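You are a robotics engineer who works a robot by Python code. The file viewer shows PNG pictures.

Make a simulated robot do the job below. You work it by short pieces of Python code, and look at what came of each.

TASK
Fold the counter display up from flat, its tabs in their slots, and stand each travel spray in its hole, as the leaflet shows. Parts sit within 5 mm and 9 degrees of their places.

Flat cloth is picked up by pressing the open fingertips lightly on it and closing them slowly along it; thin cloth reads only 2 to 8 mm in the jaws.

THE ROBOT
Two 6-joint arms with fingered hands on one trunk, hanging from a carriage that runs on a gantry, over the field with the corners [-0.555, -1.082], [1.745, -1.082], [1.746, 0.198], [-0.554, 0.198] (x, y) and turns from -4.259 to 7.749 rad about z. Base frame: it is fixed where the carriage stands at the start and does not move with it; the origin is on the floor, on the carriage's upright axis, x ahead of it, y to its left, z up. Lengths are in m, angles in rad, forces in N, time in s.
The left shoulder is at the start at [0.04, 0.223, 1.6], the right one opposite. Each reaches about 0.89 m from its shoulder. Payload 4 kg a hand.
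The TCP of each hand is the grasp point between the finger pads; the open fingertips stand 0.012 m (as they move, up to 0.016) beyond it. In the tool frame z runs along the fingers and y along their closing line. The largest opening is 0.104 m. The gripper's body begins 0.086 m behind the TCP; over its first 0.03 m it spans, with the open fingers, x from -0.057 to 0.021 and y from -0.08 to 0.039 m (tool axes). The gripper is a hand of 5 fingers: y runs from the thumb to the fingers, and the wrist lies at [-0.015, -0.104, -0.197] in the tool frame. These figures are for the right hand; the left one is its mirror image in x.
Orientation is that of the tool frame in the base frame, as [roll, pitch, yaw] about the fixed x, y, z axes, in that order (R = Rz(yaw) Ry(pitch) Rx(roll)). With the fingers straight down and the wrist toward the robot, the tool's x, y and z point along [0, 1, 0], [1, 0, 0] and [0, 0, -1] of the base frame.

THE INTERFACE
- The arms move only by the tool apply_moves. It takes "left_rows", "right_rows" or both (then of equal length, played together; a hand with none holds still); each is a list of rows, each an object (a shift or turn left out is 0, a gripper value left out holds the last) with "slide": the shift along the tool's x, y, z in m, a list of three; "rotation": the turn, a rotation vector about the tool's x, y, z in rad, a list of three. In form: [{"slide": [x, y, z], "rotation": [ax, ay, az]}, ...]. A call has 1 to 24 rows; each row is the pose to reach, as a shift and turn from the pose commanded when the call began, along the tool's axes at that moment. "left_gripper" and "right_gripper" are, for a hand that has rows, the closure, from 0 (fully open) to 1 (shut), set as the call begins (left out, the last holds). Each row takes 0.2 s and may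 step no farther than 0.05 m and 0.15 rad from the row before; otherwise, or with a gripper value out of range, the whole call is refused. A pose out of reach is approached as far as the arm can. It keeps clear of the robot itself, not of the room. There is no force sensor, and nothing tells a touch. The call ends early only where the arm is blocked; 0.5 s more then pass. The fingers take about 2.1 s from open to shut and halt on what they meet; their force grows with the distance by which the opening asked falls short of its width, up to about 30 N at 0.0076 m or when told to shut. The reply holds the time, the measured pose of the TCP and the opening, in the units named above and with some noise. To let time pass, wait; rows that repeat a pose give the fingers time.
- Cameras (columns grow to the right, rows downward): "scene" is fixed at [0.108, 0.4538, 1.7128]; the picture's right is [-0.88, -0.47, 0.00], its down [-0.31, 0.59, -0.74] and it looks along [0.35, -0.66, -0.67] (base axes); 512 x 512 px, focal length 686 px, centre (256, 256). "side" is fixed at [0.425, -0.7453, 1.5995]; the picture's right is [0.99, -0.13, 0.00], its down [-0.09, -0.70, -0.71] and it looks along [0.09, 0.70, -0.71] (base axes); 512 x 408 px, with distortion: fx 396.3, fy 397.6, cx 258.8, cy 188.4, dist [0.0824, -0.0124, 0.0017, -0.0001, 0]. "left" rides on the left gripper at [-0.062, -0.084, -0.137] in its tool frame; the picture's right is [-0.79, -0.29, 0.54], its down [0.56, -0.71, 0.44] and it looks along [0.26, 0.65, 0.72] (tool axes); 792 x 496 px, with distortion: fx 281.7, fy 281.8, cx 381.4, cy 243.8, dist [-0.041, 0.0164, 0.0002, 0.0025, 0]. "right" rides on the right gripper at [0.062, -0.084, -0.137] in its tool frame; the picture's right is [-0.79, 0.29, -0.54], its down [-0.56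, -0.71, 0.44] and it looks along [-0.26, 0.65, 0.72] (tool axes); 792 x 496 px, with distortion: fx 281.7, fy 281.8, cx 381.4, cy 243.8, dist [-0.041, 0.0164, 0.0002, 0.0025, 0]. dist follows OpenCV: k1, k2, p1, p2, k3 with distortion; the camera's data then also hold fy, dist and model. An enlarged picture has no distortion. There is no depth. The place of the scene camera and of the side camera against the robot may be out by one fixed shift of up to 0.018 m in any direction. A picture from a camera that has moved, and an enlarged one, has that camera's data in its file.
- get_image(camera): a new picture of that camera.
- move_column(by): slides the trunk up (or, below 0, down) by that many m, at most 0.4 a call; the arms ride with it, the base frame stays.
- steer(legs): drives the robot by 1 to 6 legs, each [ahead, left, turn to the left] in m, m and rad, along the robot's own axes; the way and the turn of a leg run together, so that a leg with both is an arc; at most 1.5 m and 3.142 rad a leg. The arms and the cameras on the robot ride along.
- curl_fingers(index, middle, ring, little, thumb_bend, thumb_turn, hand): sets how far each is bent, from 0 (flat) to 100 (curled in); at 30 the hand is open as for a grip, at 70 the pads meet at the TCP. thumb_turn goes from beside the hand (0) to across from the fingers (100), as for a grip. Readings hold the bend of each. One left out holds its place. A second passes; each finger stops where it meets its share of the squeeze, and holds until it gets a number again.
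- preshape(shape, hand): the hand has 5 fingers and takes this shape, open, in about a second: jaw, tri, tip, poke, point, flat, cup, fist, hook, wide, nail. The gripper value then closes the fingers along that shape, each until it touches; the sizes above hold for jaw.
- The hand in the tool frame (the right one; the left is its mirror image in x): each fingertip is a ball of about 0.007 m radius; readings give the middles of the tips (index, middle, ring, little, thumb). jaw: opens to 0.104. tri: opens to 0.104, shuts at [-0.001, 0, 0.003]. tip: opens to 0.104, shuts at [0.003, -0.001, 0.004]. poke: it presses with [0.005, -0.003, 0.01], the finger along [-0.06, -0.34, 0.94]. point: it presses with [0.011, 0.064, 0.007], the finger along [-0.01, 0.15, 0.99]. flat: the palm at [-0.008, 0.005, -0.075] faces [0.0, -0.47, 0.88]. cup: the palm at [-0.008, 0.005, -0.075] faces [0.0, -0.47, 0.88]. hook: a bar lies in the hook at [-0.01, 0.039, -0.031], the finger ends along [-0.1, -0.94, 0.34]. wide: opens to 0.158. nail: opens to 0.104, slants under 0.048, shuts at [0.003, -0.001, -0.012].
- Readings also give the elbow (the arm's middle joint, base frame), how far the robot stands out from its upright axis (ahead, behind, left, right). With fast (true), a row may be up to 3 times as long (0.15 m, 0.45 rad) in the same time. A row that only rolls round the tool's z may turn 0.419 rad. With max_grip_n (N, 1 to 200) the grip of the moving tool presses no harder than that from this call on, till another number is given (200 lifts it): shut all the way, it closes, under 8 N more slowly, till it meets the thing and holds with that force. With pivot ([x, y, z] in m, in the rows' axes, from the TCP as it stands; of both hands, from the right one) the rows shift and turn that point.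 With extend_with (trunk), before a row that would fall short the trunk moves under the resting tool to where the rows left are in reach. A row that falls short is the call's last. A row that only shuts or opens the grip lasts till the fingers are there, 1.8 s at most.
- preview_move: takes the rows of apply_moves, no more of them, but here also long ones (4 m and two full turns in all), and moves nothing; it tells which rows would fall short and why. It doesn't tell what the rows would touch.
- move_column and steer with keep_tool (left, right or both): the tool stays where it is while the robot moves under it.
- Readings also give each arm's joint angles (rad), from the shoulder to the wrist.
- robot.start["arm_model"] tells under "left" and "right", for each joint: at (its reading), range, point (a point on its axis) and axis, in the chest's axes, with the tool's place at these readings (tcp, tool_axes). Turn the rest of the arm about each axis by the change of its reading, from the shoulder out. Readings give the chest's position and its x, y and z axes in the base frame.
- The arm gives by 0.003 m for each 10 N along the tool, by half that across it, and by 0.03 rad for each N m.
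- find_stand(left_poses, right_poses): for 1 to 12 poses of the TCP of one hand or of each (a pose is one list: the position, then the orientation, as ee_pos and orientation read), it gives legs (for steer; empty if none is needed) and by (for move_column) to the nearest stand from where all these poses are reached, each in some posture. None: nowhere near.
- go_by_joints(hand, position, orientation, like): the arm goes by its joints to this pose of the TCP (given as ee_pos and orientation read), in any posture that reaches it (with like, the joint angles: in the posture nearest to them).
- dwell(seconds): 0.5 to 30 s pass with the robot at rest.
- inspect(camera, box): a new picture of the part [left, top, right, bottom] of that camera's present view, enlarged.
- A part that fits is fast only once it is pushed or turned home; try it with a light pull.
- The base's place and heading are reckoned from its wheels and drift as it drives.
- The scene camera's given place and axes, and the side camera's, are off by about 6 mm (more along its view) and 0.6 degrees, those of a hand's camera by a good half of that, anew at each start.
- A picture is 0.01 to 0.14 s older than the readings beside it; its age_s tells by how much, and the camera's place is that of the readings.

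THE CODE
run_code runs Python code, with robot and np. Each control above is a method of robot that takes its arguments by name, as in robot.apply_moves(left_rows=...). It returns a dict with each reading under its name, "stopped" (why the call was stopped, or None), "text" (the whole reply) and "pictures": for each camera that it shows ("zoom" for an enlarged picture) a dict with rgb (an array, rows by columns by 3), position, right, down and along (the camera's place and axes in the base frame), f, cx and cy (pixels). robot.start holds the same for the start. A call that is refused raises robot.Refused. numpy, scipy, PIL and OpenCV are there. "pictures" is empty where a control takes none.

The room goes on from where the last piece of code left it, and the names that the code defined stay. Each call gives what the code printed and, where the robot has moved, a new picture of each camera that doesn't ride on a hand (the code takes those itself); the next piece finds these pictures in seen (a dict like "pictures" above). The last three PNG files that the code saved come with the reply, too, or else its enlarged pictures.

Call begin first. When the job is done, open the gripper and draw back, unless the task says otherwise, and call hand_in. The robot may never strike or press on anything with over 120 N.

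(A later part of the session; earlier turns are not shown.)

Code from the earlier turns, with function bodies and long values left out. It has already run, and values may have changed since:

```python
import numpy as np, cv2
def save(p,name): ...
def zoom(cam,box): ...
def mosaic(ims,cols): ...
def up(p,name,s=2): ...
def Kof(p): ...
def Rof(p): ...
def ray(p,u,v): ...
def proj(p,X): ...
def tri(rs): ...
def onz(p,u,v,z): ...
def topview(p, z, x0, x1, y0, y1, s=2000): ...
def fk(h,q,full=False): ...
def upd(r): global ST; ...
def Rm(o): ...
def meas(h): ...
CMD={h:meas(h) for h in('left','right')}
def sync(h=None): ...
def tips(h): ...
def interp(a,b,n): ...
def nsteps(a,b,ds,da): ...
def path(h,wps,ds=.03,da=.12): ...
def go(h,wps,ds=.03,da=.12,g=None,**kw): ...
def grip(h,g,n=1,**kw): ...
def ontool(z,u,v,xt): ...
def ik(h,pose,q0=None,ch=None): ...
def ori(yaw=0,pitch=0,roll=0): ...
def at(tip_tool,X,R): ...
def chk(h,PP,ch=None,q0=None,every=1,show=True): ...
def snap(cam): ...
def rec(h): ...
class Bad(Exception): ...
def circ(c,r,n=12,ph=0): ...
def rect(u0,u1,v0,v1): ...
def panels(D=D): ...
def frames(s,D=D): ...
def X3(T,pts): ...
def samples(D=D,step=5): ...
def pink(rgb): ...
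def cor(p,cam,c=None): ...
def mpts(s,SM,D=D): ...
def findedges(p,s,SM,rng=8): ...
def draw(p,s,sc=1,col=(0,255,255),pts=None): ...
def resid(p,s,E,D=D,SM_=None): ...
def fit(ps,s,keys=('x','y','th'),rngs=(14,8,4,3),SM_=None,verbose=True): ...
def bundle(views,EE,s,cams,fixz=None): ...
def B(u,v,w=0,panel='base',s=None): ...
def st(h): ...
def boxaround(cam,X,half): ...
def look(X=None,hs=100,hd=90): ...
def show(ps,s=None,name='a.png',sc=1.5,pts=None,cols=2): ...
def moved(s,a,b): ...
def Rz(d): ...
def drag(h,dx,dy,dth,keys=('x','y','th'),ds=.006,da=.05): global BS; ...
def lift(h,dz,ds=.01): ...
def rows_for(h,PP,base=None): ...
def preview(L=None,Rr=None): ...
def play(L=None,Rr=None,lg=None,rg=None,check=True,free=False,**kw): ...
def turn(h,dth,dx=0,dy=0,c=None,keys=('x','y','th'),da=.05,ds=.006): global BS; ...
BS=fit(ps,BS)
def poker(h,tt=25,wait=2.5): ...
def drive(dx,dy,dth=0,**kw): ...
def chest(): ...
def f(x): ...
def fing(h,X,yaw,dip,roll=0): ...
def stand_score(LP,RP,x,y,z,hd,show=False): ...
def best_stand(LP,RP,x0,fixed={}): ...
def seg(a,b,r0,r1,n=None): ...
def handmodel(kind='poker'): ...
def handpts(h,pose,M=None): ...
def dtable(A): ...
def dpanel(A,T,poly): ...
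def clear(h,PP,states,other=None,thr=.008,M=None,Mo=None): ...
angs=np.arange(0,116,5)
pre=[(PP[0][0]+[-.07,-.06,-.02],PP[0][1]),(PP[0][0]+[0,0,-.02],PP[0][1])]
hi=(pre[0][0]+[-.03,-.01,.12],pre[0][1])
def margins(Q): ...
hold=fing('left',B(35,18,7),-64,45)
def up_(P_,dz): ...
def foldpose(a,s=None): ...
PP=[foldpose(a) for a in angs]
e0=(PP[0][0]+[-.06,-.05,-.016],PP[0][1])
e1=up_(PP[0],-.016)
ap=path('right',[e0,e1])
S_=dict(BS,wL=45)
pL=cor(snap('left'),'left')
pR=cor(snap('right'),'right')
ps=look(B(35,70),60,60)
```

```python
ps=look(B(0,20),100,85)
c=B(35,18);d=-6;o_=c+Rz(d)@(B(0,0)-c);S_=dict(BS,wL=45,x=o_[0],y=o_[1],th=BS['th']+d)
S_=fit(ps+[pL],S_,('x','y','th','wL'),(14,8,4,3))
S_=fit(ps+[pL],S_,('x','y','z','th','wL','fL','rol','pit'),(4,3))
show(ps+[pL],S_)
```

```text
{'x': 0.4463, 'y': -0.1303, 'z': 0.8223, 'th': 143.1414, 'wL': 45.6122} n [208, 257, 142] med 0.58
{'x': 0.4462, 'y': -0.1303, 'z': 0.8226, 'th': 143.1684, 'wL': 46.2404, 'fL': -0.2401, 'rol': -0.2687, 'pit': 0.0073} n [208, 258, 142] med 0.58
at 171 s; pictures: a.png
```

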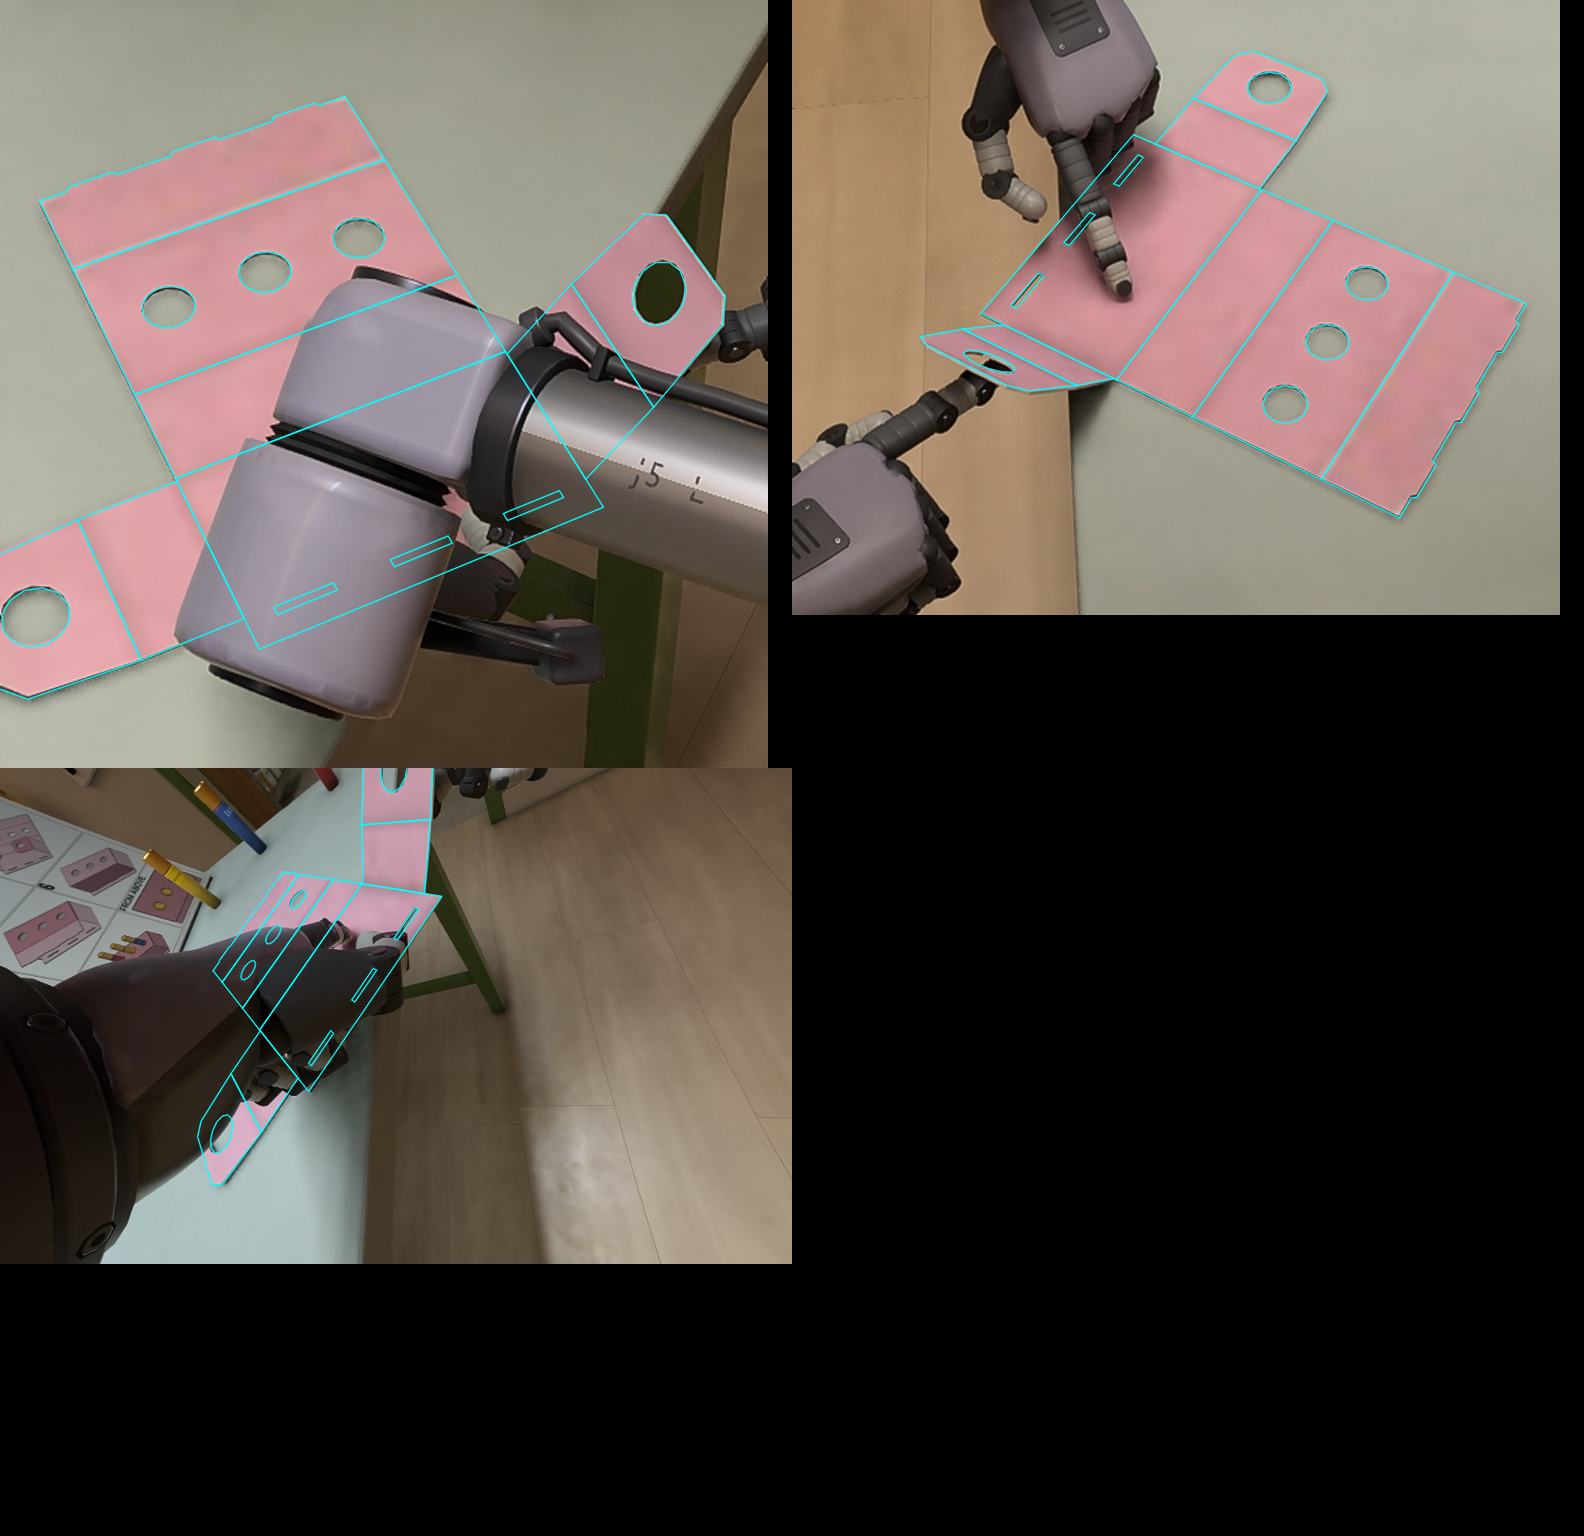

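```python
BS=dict(S_,z=.8223,rol=0,pit=0,fL=0)
def obs(s,keys,rngs=(14,8,4,3),hands=('left',),X=None,draw_=True,hs=100,hd=85):
    ps=look(B(0,0,20,s=s) if X is None else X,hs,hd)+[cor(snap(h),h) for h in hands]
    s=fit(ps,s,keys,rngs)
    if draw_: show(ps,s,sc=1.25 if len(ps)>2 else 1.5)
    return s,ps
c=CMD['right'];go('right',(c[0]+Rz(38)@np.array([-.022,0,-.012]),c[1]),ds=.005);st('right')
BS,ps=obs(dict(BS,wL=36),('x','y','th','wL'),(25,14,8,4,3))
```

```text
cmd [ 0.2742 -0.2677  0.7654] d [-1.5  0.9 -1.5] rot [-2. -5. -2.] tipz [826.2 812.8 817.4 820.2 821.1] loc [[15.5, 96.3, -24.7], [-9.7, -7.0, -56.9], [36.1, 39.5, -45.1]]
{'x': 0.4466, 'y': -0.1322, 'z': 0.8223, 'th': 142.394, 'wL': 21.482, 'fL': 0, 'rol': 0, 'pit': 0} n [202, 264, 145] med 0.5
at 172 s; pictures: scene, side, a.png
```

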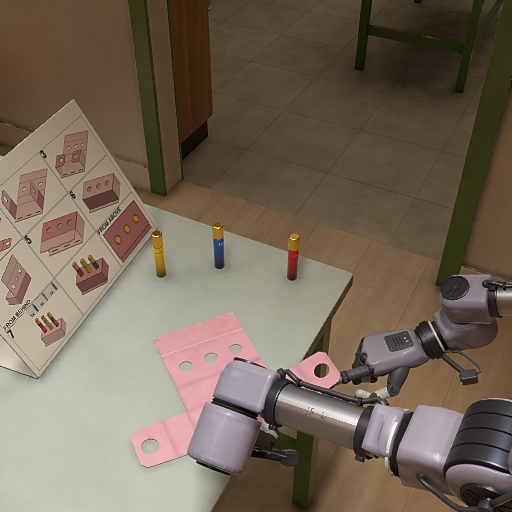

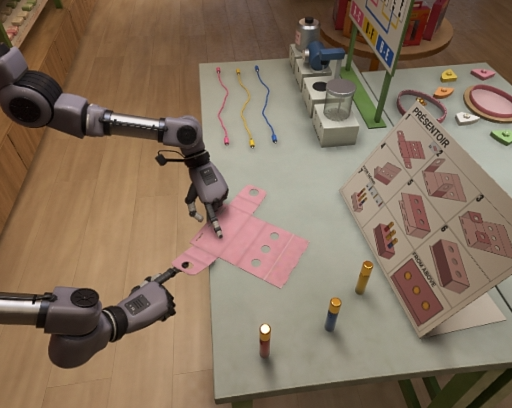

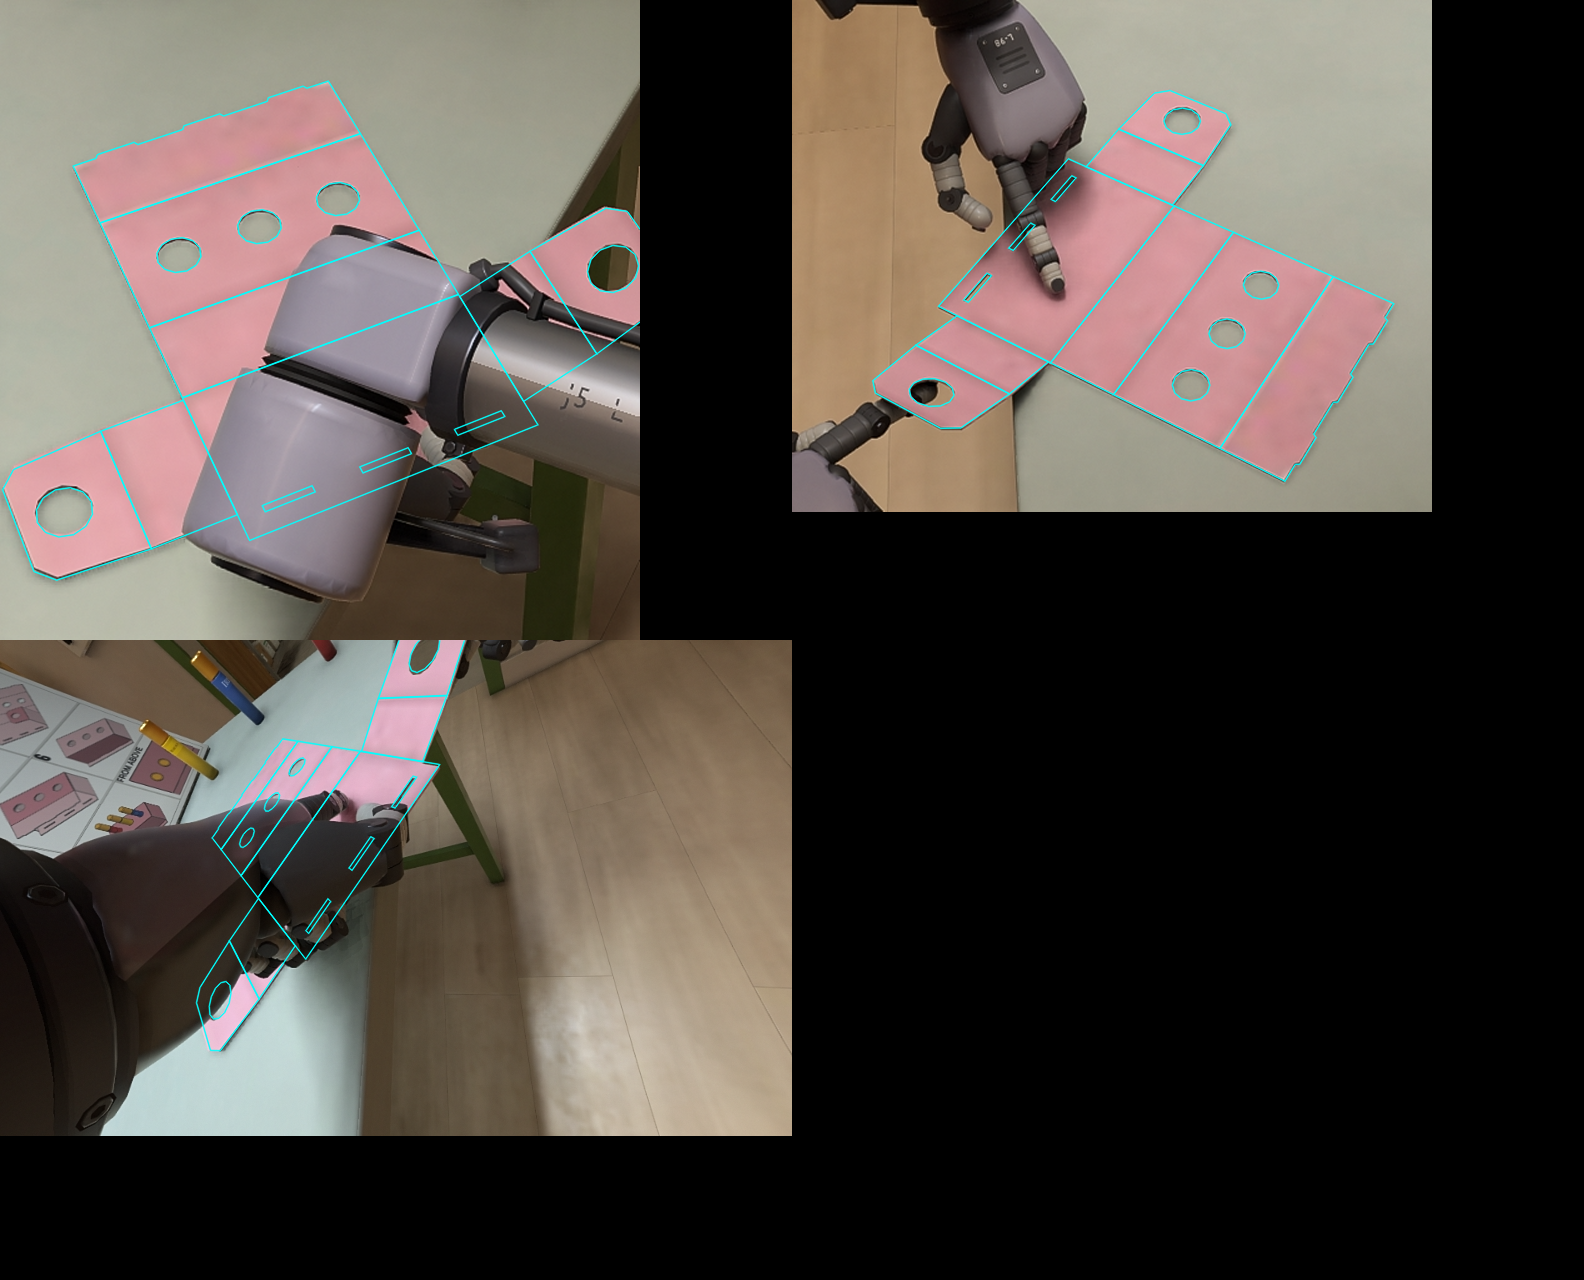

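```python
clear('right',[meas('right')],BS,thr=.02)
c=CMD['right'];go('right',(c[0]+Rz(38)@np.array([-.012,0,-.016]),c[1]),ds=.005);st('right')
BS,ps=obs(dict(BS),('x','y','th','wL'),(25,14,8,4,3),draw_=False);clear('right',[meas('right')],BS,thr=.03)
upd(robot.dwell(seconds=3));BS,ps=obs(dict(BS),('x','y','th','wL'),(8,4,3))
```

```text
right clear: {'tip/wL': (14.5, 0), 'tip/fL': (9.4, 0), 'index/fL': (8.8, 0)}
cmd [ 0.2648 -0.2751  0.7494] d [0.5 0.9 0.2] rot [-2. -5. -2.] tipz [811.  798.5 803.1 805.9 806.8] loc [[15.2, 95.5, -24.0], [-9.7, -7.0, -56.9], [36.1, 39.5, -45.1]]
{'x': 0.4458, 'y': -0.1297, 'z': 0.8223, 'th': 142.0757, 'wL': 20.9921, 'fL': 0, 'rol': 0, 'pit': 0} n [204, 264, 149] med 0.54
right clear: {'tip/fL': (26.7, 0), 'index/fL': (25.9, 0)}
{'x': 0.4457, 'y': -0.1295, 'z': 0.8223, 'th': 142.097, 'wL': 20.8172, 'fL': 0, 'rol': 0, 'pit': 0} n [204, 265, 147] med 0.54
at 177 s; pictures: scene, side, a.png
```

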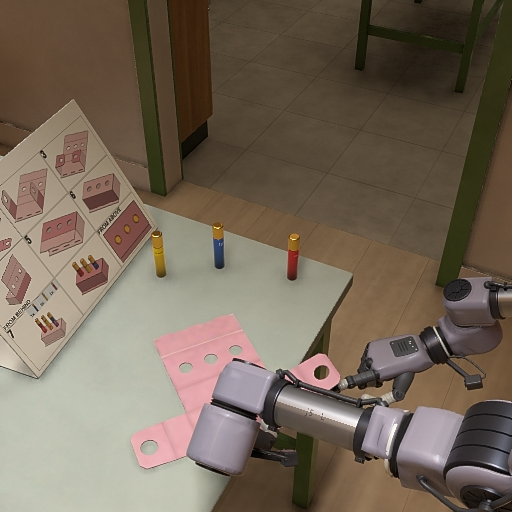

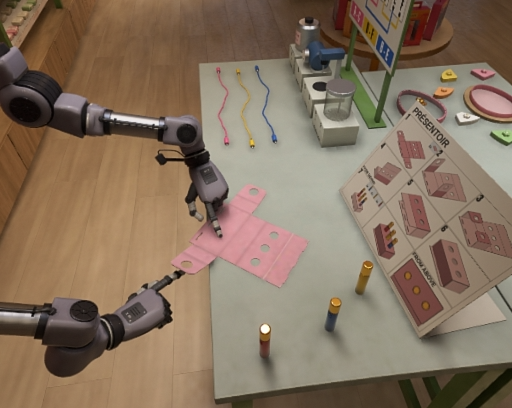

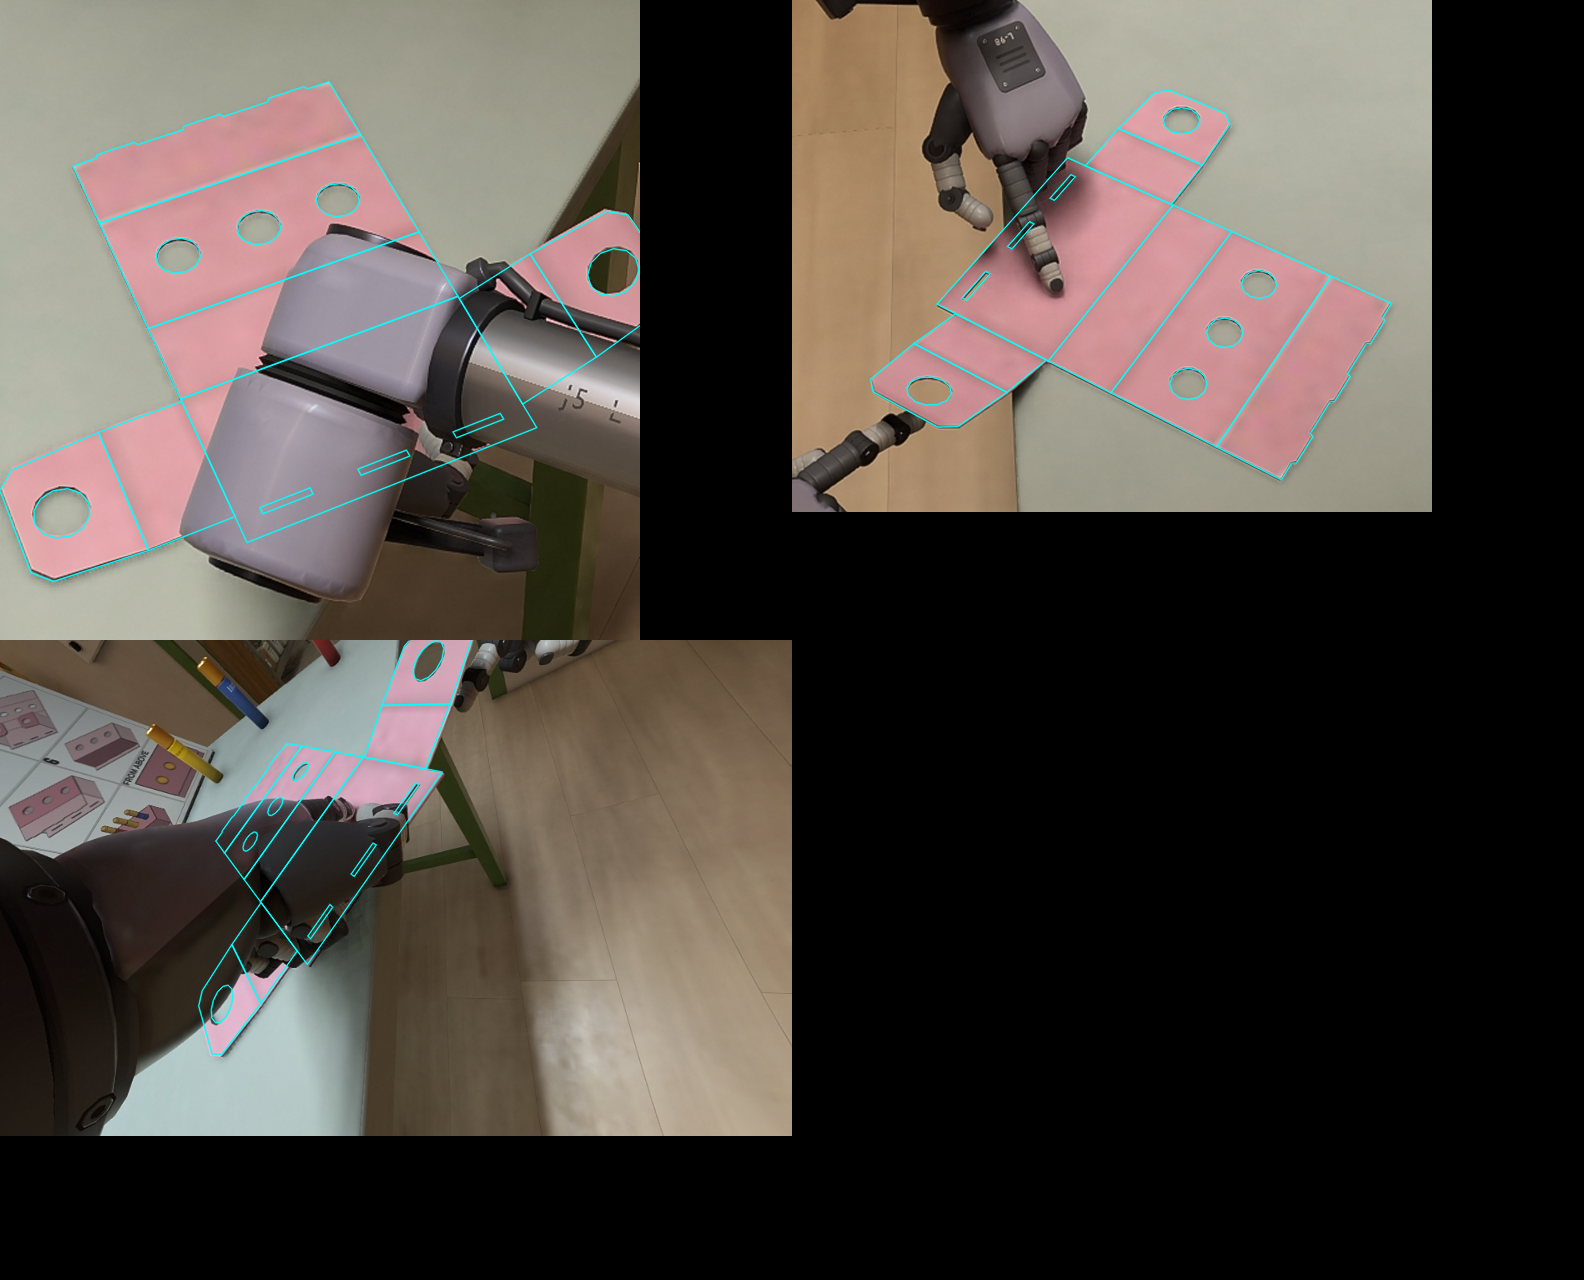

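```python
def inB(X,s=None,panel='base'):
    T=frames(BS if s is None else s)[panel];return (np.atleast_2d(X)-T[:3,3])@T[:3,:3]*1e6
print(inB(tips('left')[0]))
def foldpose(a,s=None,u=42,r=34,yaw=48):
    s=dict(BS if s is None else s,wL=a);return fing('right',B(u,75+r,-8.5,'wL',s),yaw,12+13*np.clip((a-20)/70,0,1))
angs=np.arange(15,96,5);PP=[foldpose(a) for a in angs];states=[dict(BS,wL=max(a,21)) for a in angs]
ap=path('right',[up_(PP[0],-.006),PP[0]],ds=.01)
clear('right',ap,BS,CMD['left']);clear('right',PP,states,CMD['left']);chk('right',ap+PP+[foldpose(120)])
play(Rr=ap+PP);st('right');st('left')
BS,ps=obs(dict(BS,wL=93),('x','y','th','wL'),(25,14,8,4,3))
```

```text
[[29.6239 25.0001  4.3678]]
right clear: {'tip/wL': (3.4, 5), 'tip/fL': (5.1, 5), 'index/wL': (5.5, 5), 'index/fL': (4.4, 5)}
right clear: {'tip/wL': (-0.0, 9), 'tip/fL': (1.9, 2), 'index/wL': (3.5, 1), 'index/fL': (1.6, 1)}
right maxerr 0.0000 maxstep 0.08 qend [-0.   -0.15  0.    1.35  0.73 -0.83 -1.25] min|q6| 0.62 q2min -0.15
cmd [ 0.3169 -0.2409  0.8066] d [ 0.3  1.3 -0.7] rot [-6.  0. -4.] tipz [857.9 858.8 864.2 867.2 859.9] loc [[16.0, 97.7, -26.6], [-9.7, -7.0, -56.9], [36.1, 39.5, -45.1]]
cmd [ 0.3773 -0.0369  0.8063] d [-0.5  1.2 -0.2] rot [-6. -1.  7.] tipz [828.5 864.8 869.3 873.4 849.8] loc [[-15.8, 99.7, -28.9], [9.6, -6.8, -58.4], [-35.5, 38.5, -46.2]]
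{'x': 0.4621, 'y': -0.1146, 'z': 0.8223, 'th': 137.6589, 'wL': 66.5525, 'fL': 0, 'rol': 0, 'pit': 0} n [166, 235, 109] med 0.77
at 182 s; pictures: scene, side, a.png
```

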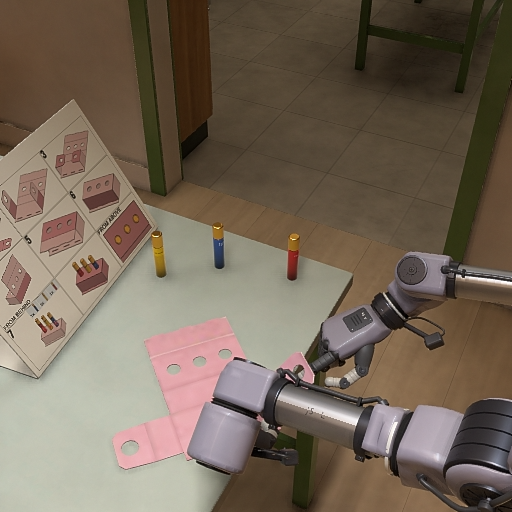

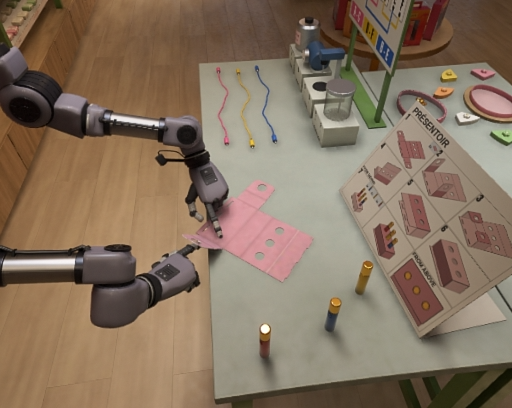

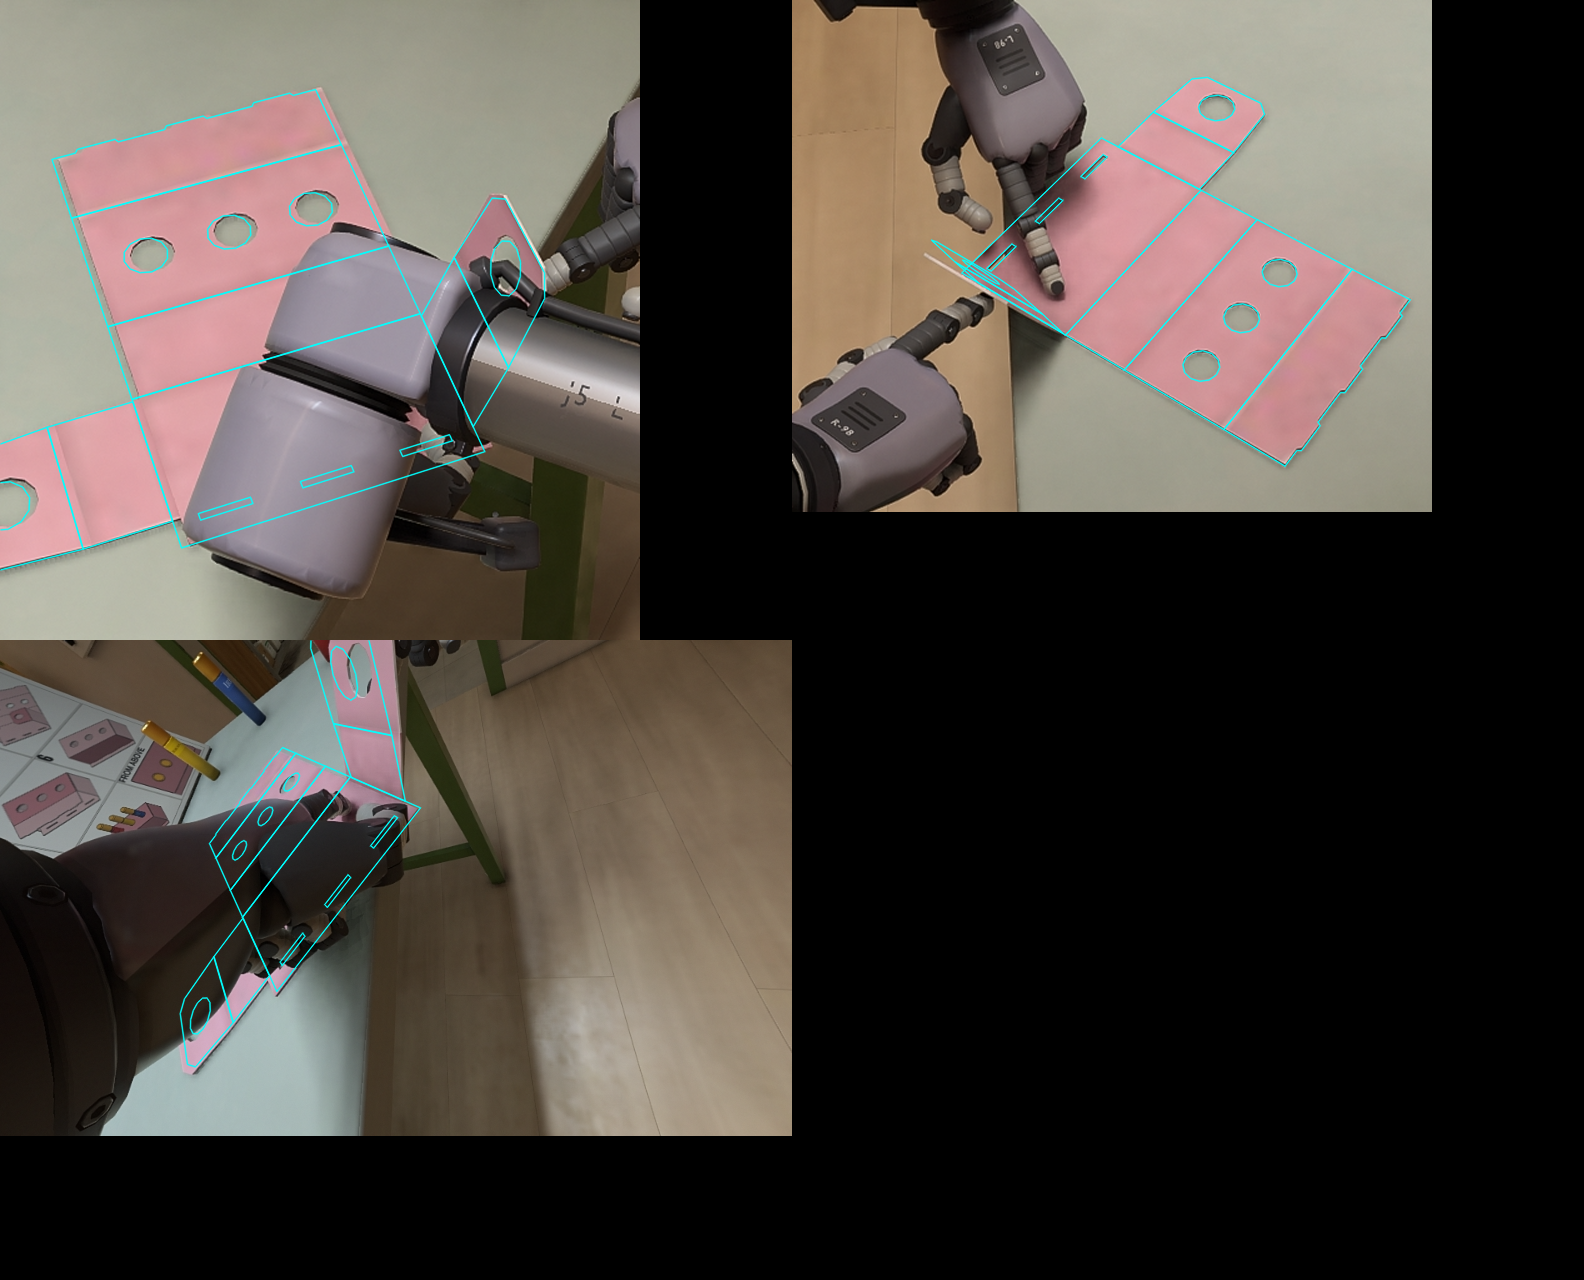

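```python
BS=fit(ps[:2],dict(BS,wL=60),('x','y','th','wL'),(8,4,3))
c=CMD['right'];go('right',(c[0]+Rz(48)@np.array([-.045,0,-.02]),c[1]),ds=.006)
lift('left',.012,ds=.004);lift('left',.04)
BS,ps=obs(dict(BS,wL=38),('x','y','th','wL'),(25,14,8,4,3))
for yaw in(-70,-80,-90):
    w=fing('left',B(38,5,7),yaw,62);q,e=ik('left',w);print(yaw,q.round(2),preview(L=path('left',[up_(w,.04),up_(w,-.006)]))[:120].split('\n')[0])
```

```text
{'x': 0.462, 'y': -0.1148, 'z': 0.8223, 'th': 137.615, 'wL': 67.9926, 'fL': 0, 'rol': 0, 'pit': 0} n [170, 235] med 0.61
{'x': 0.461, 'y': -0.1082, 'z': 0.8223, 'th': 137.8068, 'wL': 45.3098, 'fL': 0, 'rol': 0, 'pit': 0} n [172, 271, 180] med 0.43
-70 [ 0.54 -0.15  0.    0.81  0.14 -1.24 -1.19] every row is in reach
-80 [ 0.66 -0.14  0.    0.6   0.17 -1.2  -1.38] every row is in reach
-90 [ 0.86 -0.13  0.    0.22  0.22 -1.06 -1.58] left hand would fall short: row 7 (row 7: the arm is stretched; short by 0.015 m and 0.0 rad; the last pose is in reach
at 188 s; pictures: scene, side, a.png
```

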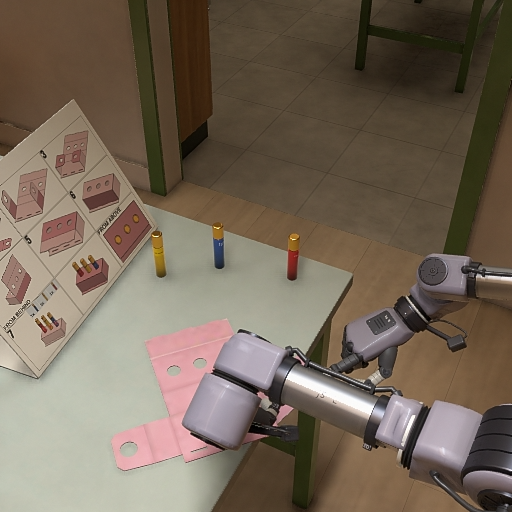

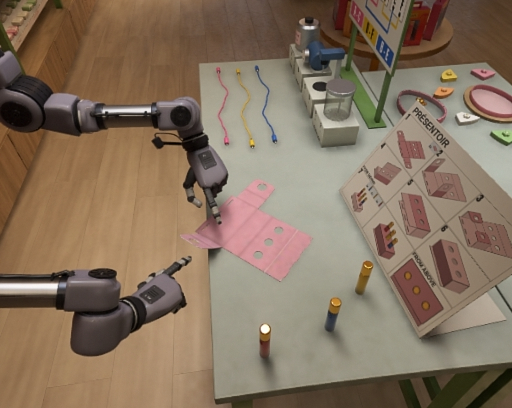

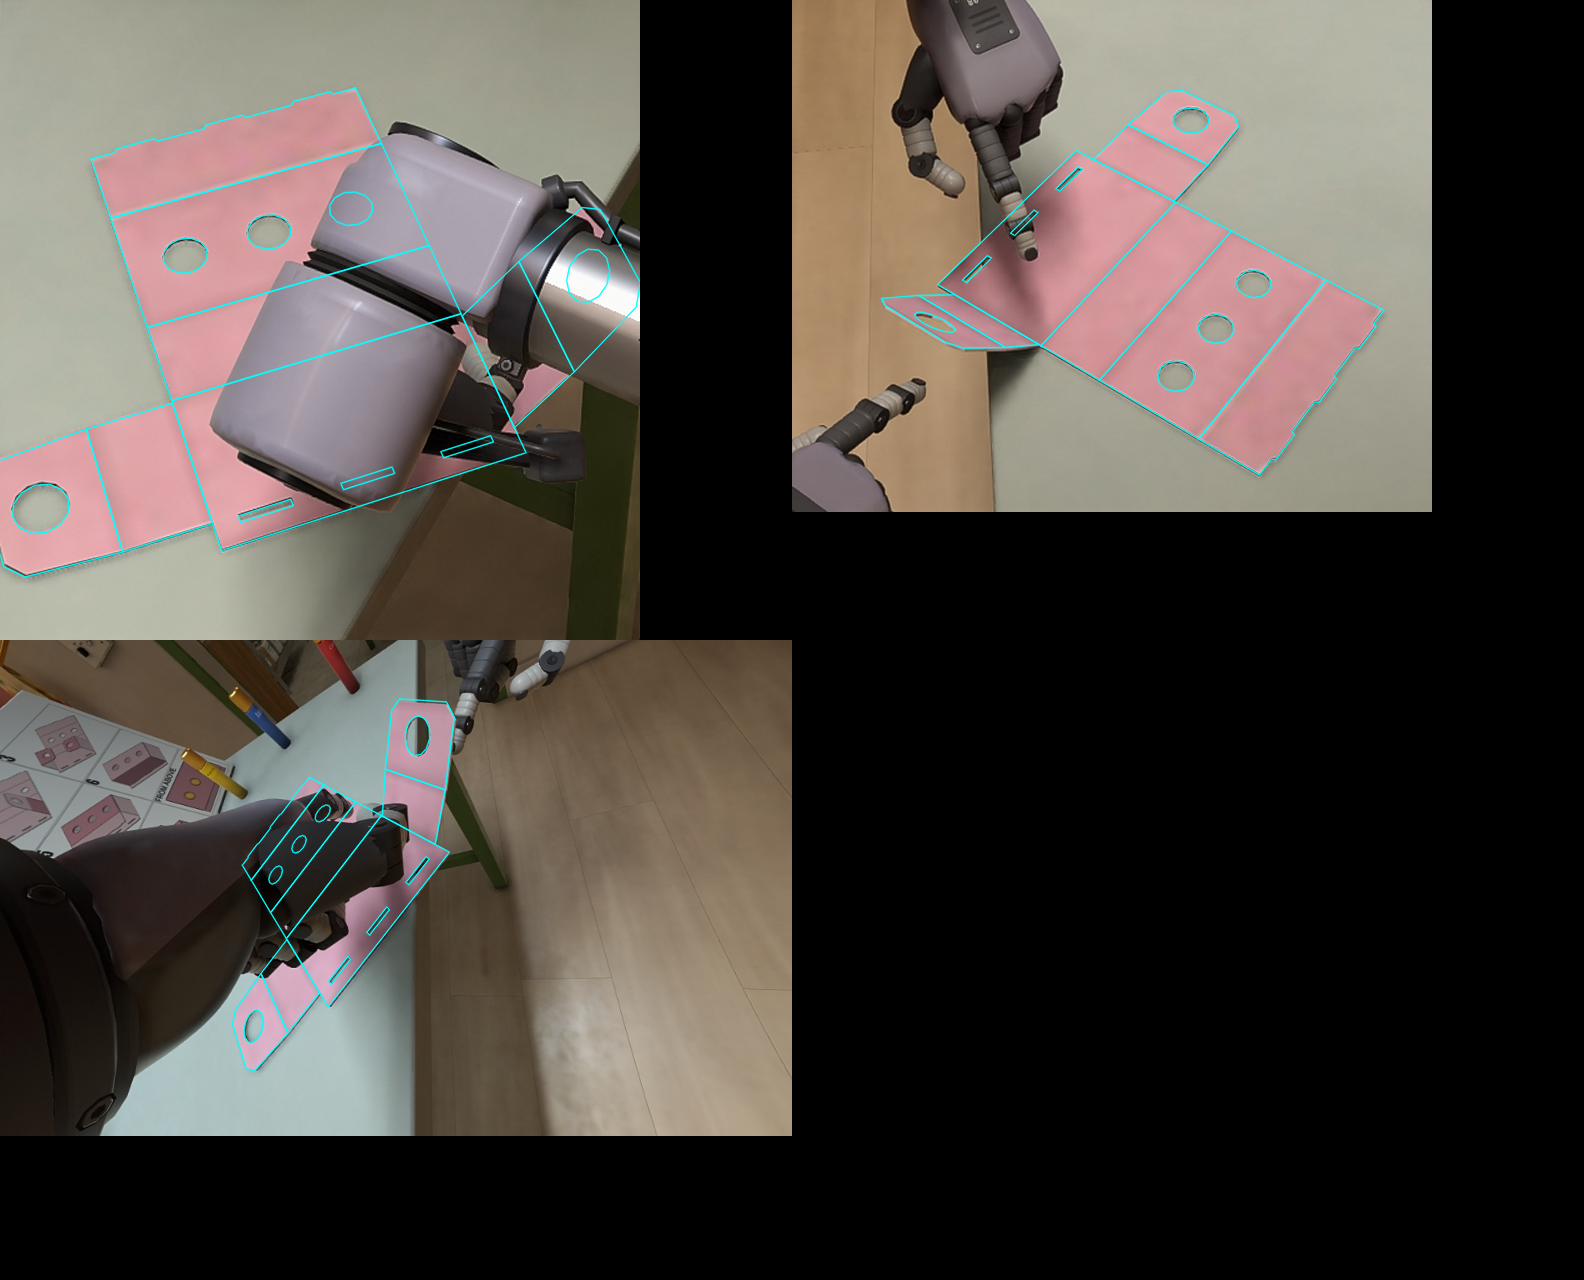

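```python
hold=fing('left',B(50,-8,7),-72,62)
def foldpose(a,s=None,u=56,r=57,yaw=58):
    s=dict(BS if s is None else s,wL=a);return fing('right',B(u,75+r,-8.5,'wL',s),yaw,12+13*np.clip((a-40)/70,0,1))
angs=np.arange(35,121,5);PP=[foldpose(a) for a in angs];states=[dict(BS,wL=max(a,45)) for a in angs]
ap=path('right',[PP[0]],ds=.01)
clear('right',ap,BS,hold);clear('right',PP,states,hold);chk('right',ap+PP);print(preview(Rr=ap+PP)[:200]);clear('left',[hold]*len(states),states)
go('left',[up_(hold,.03)],free=True);go('left',[up_(hold,.012)],ds=.008,free=True);st('left')
for dz in(.002,-.002,-.005,-.007): go('left',up_(hold,dz),ds=.003);st('left')
```

```text
right clear: {}
right clear: {'tip/fL': (-0.0, 17), 'index/fL': (6.6, 2)}
right maxerr 0.0000 maxstep 0.11 qend [ 0.12 -0.19  0.    1.27  0.71 -0.97 -1.32] min|q6| 0.83 q2min -0.19
every row is in reach
right fingertips at the last pose, as now bent (base frame): [[0.383, -0.11, 0.876], [0.347, -0.215, 0.878], [0.358, -0.227, 0.883], [0.37, -0.237, 0.887], [0.333, -0.15, 0.879]]
left clear: {'tip/table': (1.3, 0), 'tip/base': (0.0, 0)}
cmd [0.413  0.03   0.8526] d [-0.2  0.4  0.1] rot [ 0. -1.  1.] tipz [841.9 909.7 915.  919.  882. ] loc [[-15.3, 95.6, -25.1], [9.6, -6.8, -58.4], [-35.5, 38.5, -46.2]]
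cmd [0.4131 0.0298 0.8426] d [ 0.1 -0.  -0.5] rot [ 0. -1. -0.] tipz [831.3 899.1 904.4 908.4 871.4] loc [[-15.3, 95.6, -25.1], [9.6, -6.8, -58.4], [-35.5, 38.5, -46.2]]
cmd [0.4131 0.0298 0.8386] d [ 0.7 -0.9 -0. ] rot [-6. -4. -1.] tipz [827.8 895.7 901.  905.  868.2] loc [[-14.7, 96.2, -24.7], [9.6, -6.8, -58.4], [-35.5, 38.5, -46.2]]
cmd [0.4131 0.0298 0.8356] d [-0.2 -0.4 -0.7] rot [-1. -1. -1.] tipz [828.7 891.9 897.2 901.2 864.2] loc [[-16.2, 102.5, -32.6], [9.6, -6.8, -58.4], [-35.5, 38.5, -46.2]]
  off left [ 2.4986 -3.0196  2.7778] 0.022
cmd [0.4131 0.0298 0.8336] d [ 2.5 -3.   2.8] rot [-20.  -7.  -5.] tipz [827.6 893.7 898.9 903.  866.8] loc [[-14.7, 97.3, -25.7], [9.6, -6.8, -58.4], [-35.5, 38.5, -46.2]]
at 194 s; pictures: scene, side
```

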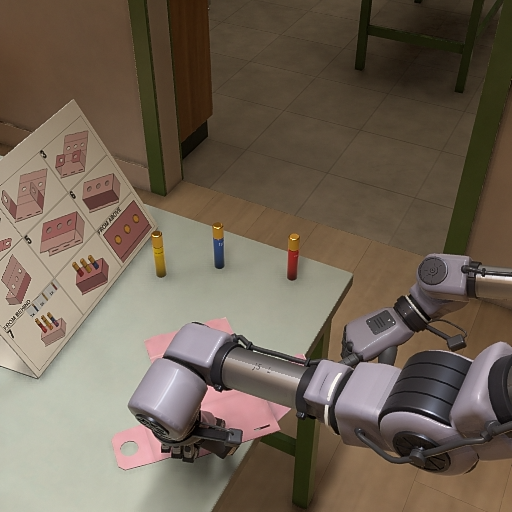

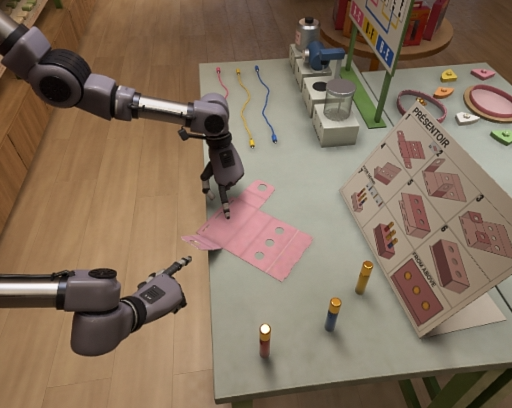

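```python
for i in range(10):
    r=upd(robot.dwell(seconds=.5));print(r['clock'],r['left_bend'][0],end=' ');st('left')
BS,ps=obs(BS,('x','y','th','wL'),draw_=False)
```

```text
194.1 0.0 cmd [0.4131 0.0298 0.8336] d [-0.3  0.2 -0.4] rot [-15.  -8.  -5.] tipz [826.  890.4 895.7 899.8 863.3] loc [[-15.9, 100.8, -29.1], [9.6, -6.8, -58.4], [-35.5, 38.5, -46.2]]
194.7 0.0 cmd [0.4131 0.0298 0.8336] d [-0.7 -0.1 -0. ] rot [-3. -5. -3.] tipz [828.1 890.7 896.  900.1 863. ] loc [[-16.4, 101.1, -32.5], [9.6, -6.8, -58.4], [-35.5, 38.5, -46.2]]
195.2 0.0 cmd [0.4131 0.0298 0.8336] d [-0.7 -0.7  0.2] rot [-1. -3. -3.] tipz [828.4 890.8 896.1 900.2 863.1] loc [[-16.0, 102.1, -33.2], [9.6, -6.8, -58.4], [-35.5, 38.5, -46.2]]
195.7 0.0 cmd [0.4131 0.0298 0.8336] d [ 3.2 -3.1  2.7] rot [-21. -10.  -3.] tipz [826.6 893.6 898.9 903.  866.7] loc [[-15.4, 95.4, -23.9], [9.6, -6.8, -58.4], [-35.5, 38.5, -46.2]]
196.2 1.0 cmd [0.4131 0.0298 0.8336] d [ 1.8 -4.3  1.4] rot [-21.  -9.  -3.] tipz [825.5 892.3 897.6 901.7 865.5] loc [[-14.9, 95.7, -24.2], [9.6, -6.8, -58.4], [-35.5, 38.5, -46.2]]
196.7 0.0 cmd [0.4131 0.0298 0.8336] d [ 1.5 -2.7  2.5] rot [-19. -10.  -4.] tipz [826.7 893.4 898.7 902.8 866.4] loc [[-14.5, 97.1, -25.0], [9.6, -6.8, -58.4], [-35.5, 38.5, -46.2]]
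197.2 0.0 cmd [0.4131 0.0298 0.8336] d [ 3.6 -3.8  2. ] rot [-24. -10.  -3.] tipz [826.5 892.9 898.2 902.3 866.2] loc [[-15.1, 94.9, -24.0], [9.6, -6.8, -58.4], [-35.5, 38.5, -46.2]]
197.7 0.0 cmd [0.4131 0.0298 0.8336] d [ 2.3 -2.6  2.1] rot [-21. -10.  -4.] tipz [827.1 893.  898.3 902.4 866.1] loc [[-15.0, 95.8, -25.2], [9.6, -6.8, -58.4], [-35.5, 38.5, -46.2]]
198.2 0.0 cmd [0.4131 0.0298 0.8336] d [ 2.3 -2.5  2.1] rot [-22. -10.  -4.] tipz [827.2 893.  898.3 902.4 866.2] loc [[-15.0, 95.8, -25.2], [9.6, -6.8, -58.4], [-35.5, 38.5, -46.2]]
198.7 0.0 cmd [0.4131 0.0298 0.8336] d [ 2.4 -2.7  2.1] rot [-22. -10.  -4.] tipz [827.2 893.  898.3 902.4 866.2] loc [[-15.0, 95.8, -25.2], [9.6, -6.8, -58.4], [-35.5, 38.5, -46.2]]
{'x': 0.4631, 'y': -0.1089, 'z': 0.8223, 'th': 138.7618, 'wL': 40.7521, 'fL': 0, 'rol': 0, 'pit': 0} n [110, 243, 151] med 0.61
at 199 s; pictures: scene, side, 370_zoom.png, 371_zoom.png
```

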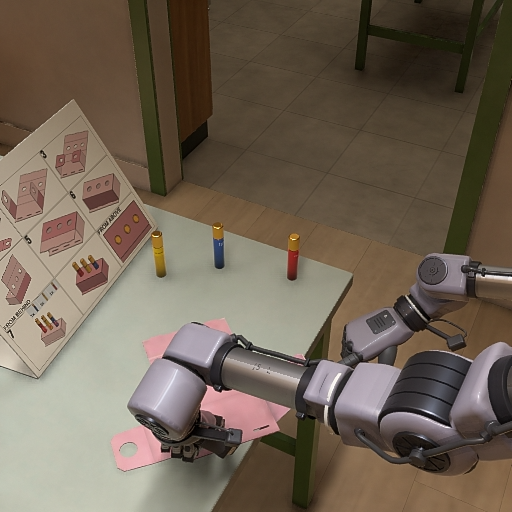

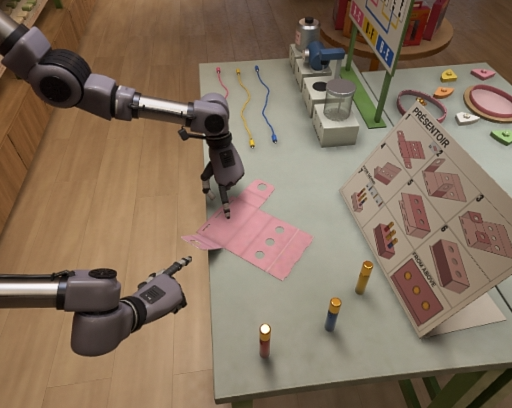

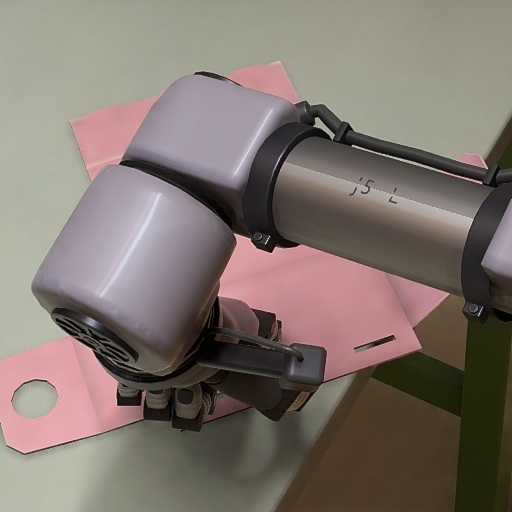

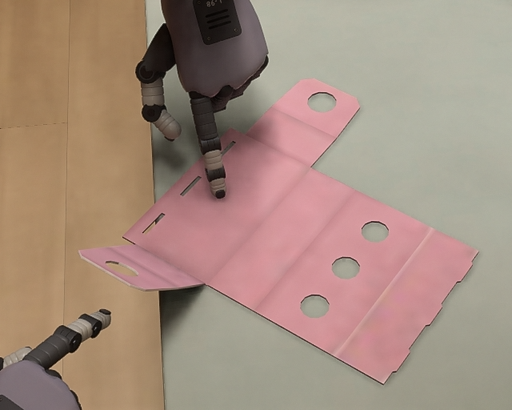

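```python
angs=np.arange(30,96,5);PP=[foldpose(a) for a in angs]
play(Rr=path('right',[PP[0]],ds=.01)+PP);st('right');st('left')
BS,ps=obs(dict(BS,wL=90,fL=5),('x','y','th','wL','fL'),(20,14,8,4,3))
```

```text
cmd [ 0.3379 -0.2094  0.8254] d [-0.9  1.  -0.3] rot [-1.  2.  1.] tipz [877.5 876.8 881.8 884.6 880.5] loc [[14.3, 95.5, -23.1], [-9.7, -7.0, -56.9], [36.1, 39.5, -45.1]]
cmd [0.4131 0.0298 0.8336] d [-0.1 -0.  -0.2] rot [-3. -4. -0.] tipz [826.8 890.4 895.8 899.9 862.8] loc [[-15.6, 102.0, -31.7], [9.6, -6.8, -58.4], [-35.5, 38.5, -46.2]]
{'x': 0.4685, 'y': -0.108, 'z': 0.8223, 'th': 136.1827, 'wL': 94.6681, 'fL': 11.6897, 'rol': 0, 'pit': 0} n [99, 246, 154] med 0.47
at 204 s; pictures: scene, side, a.png
```

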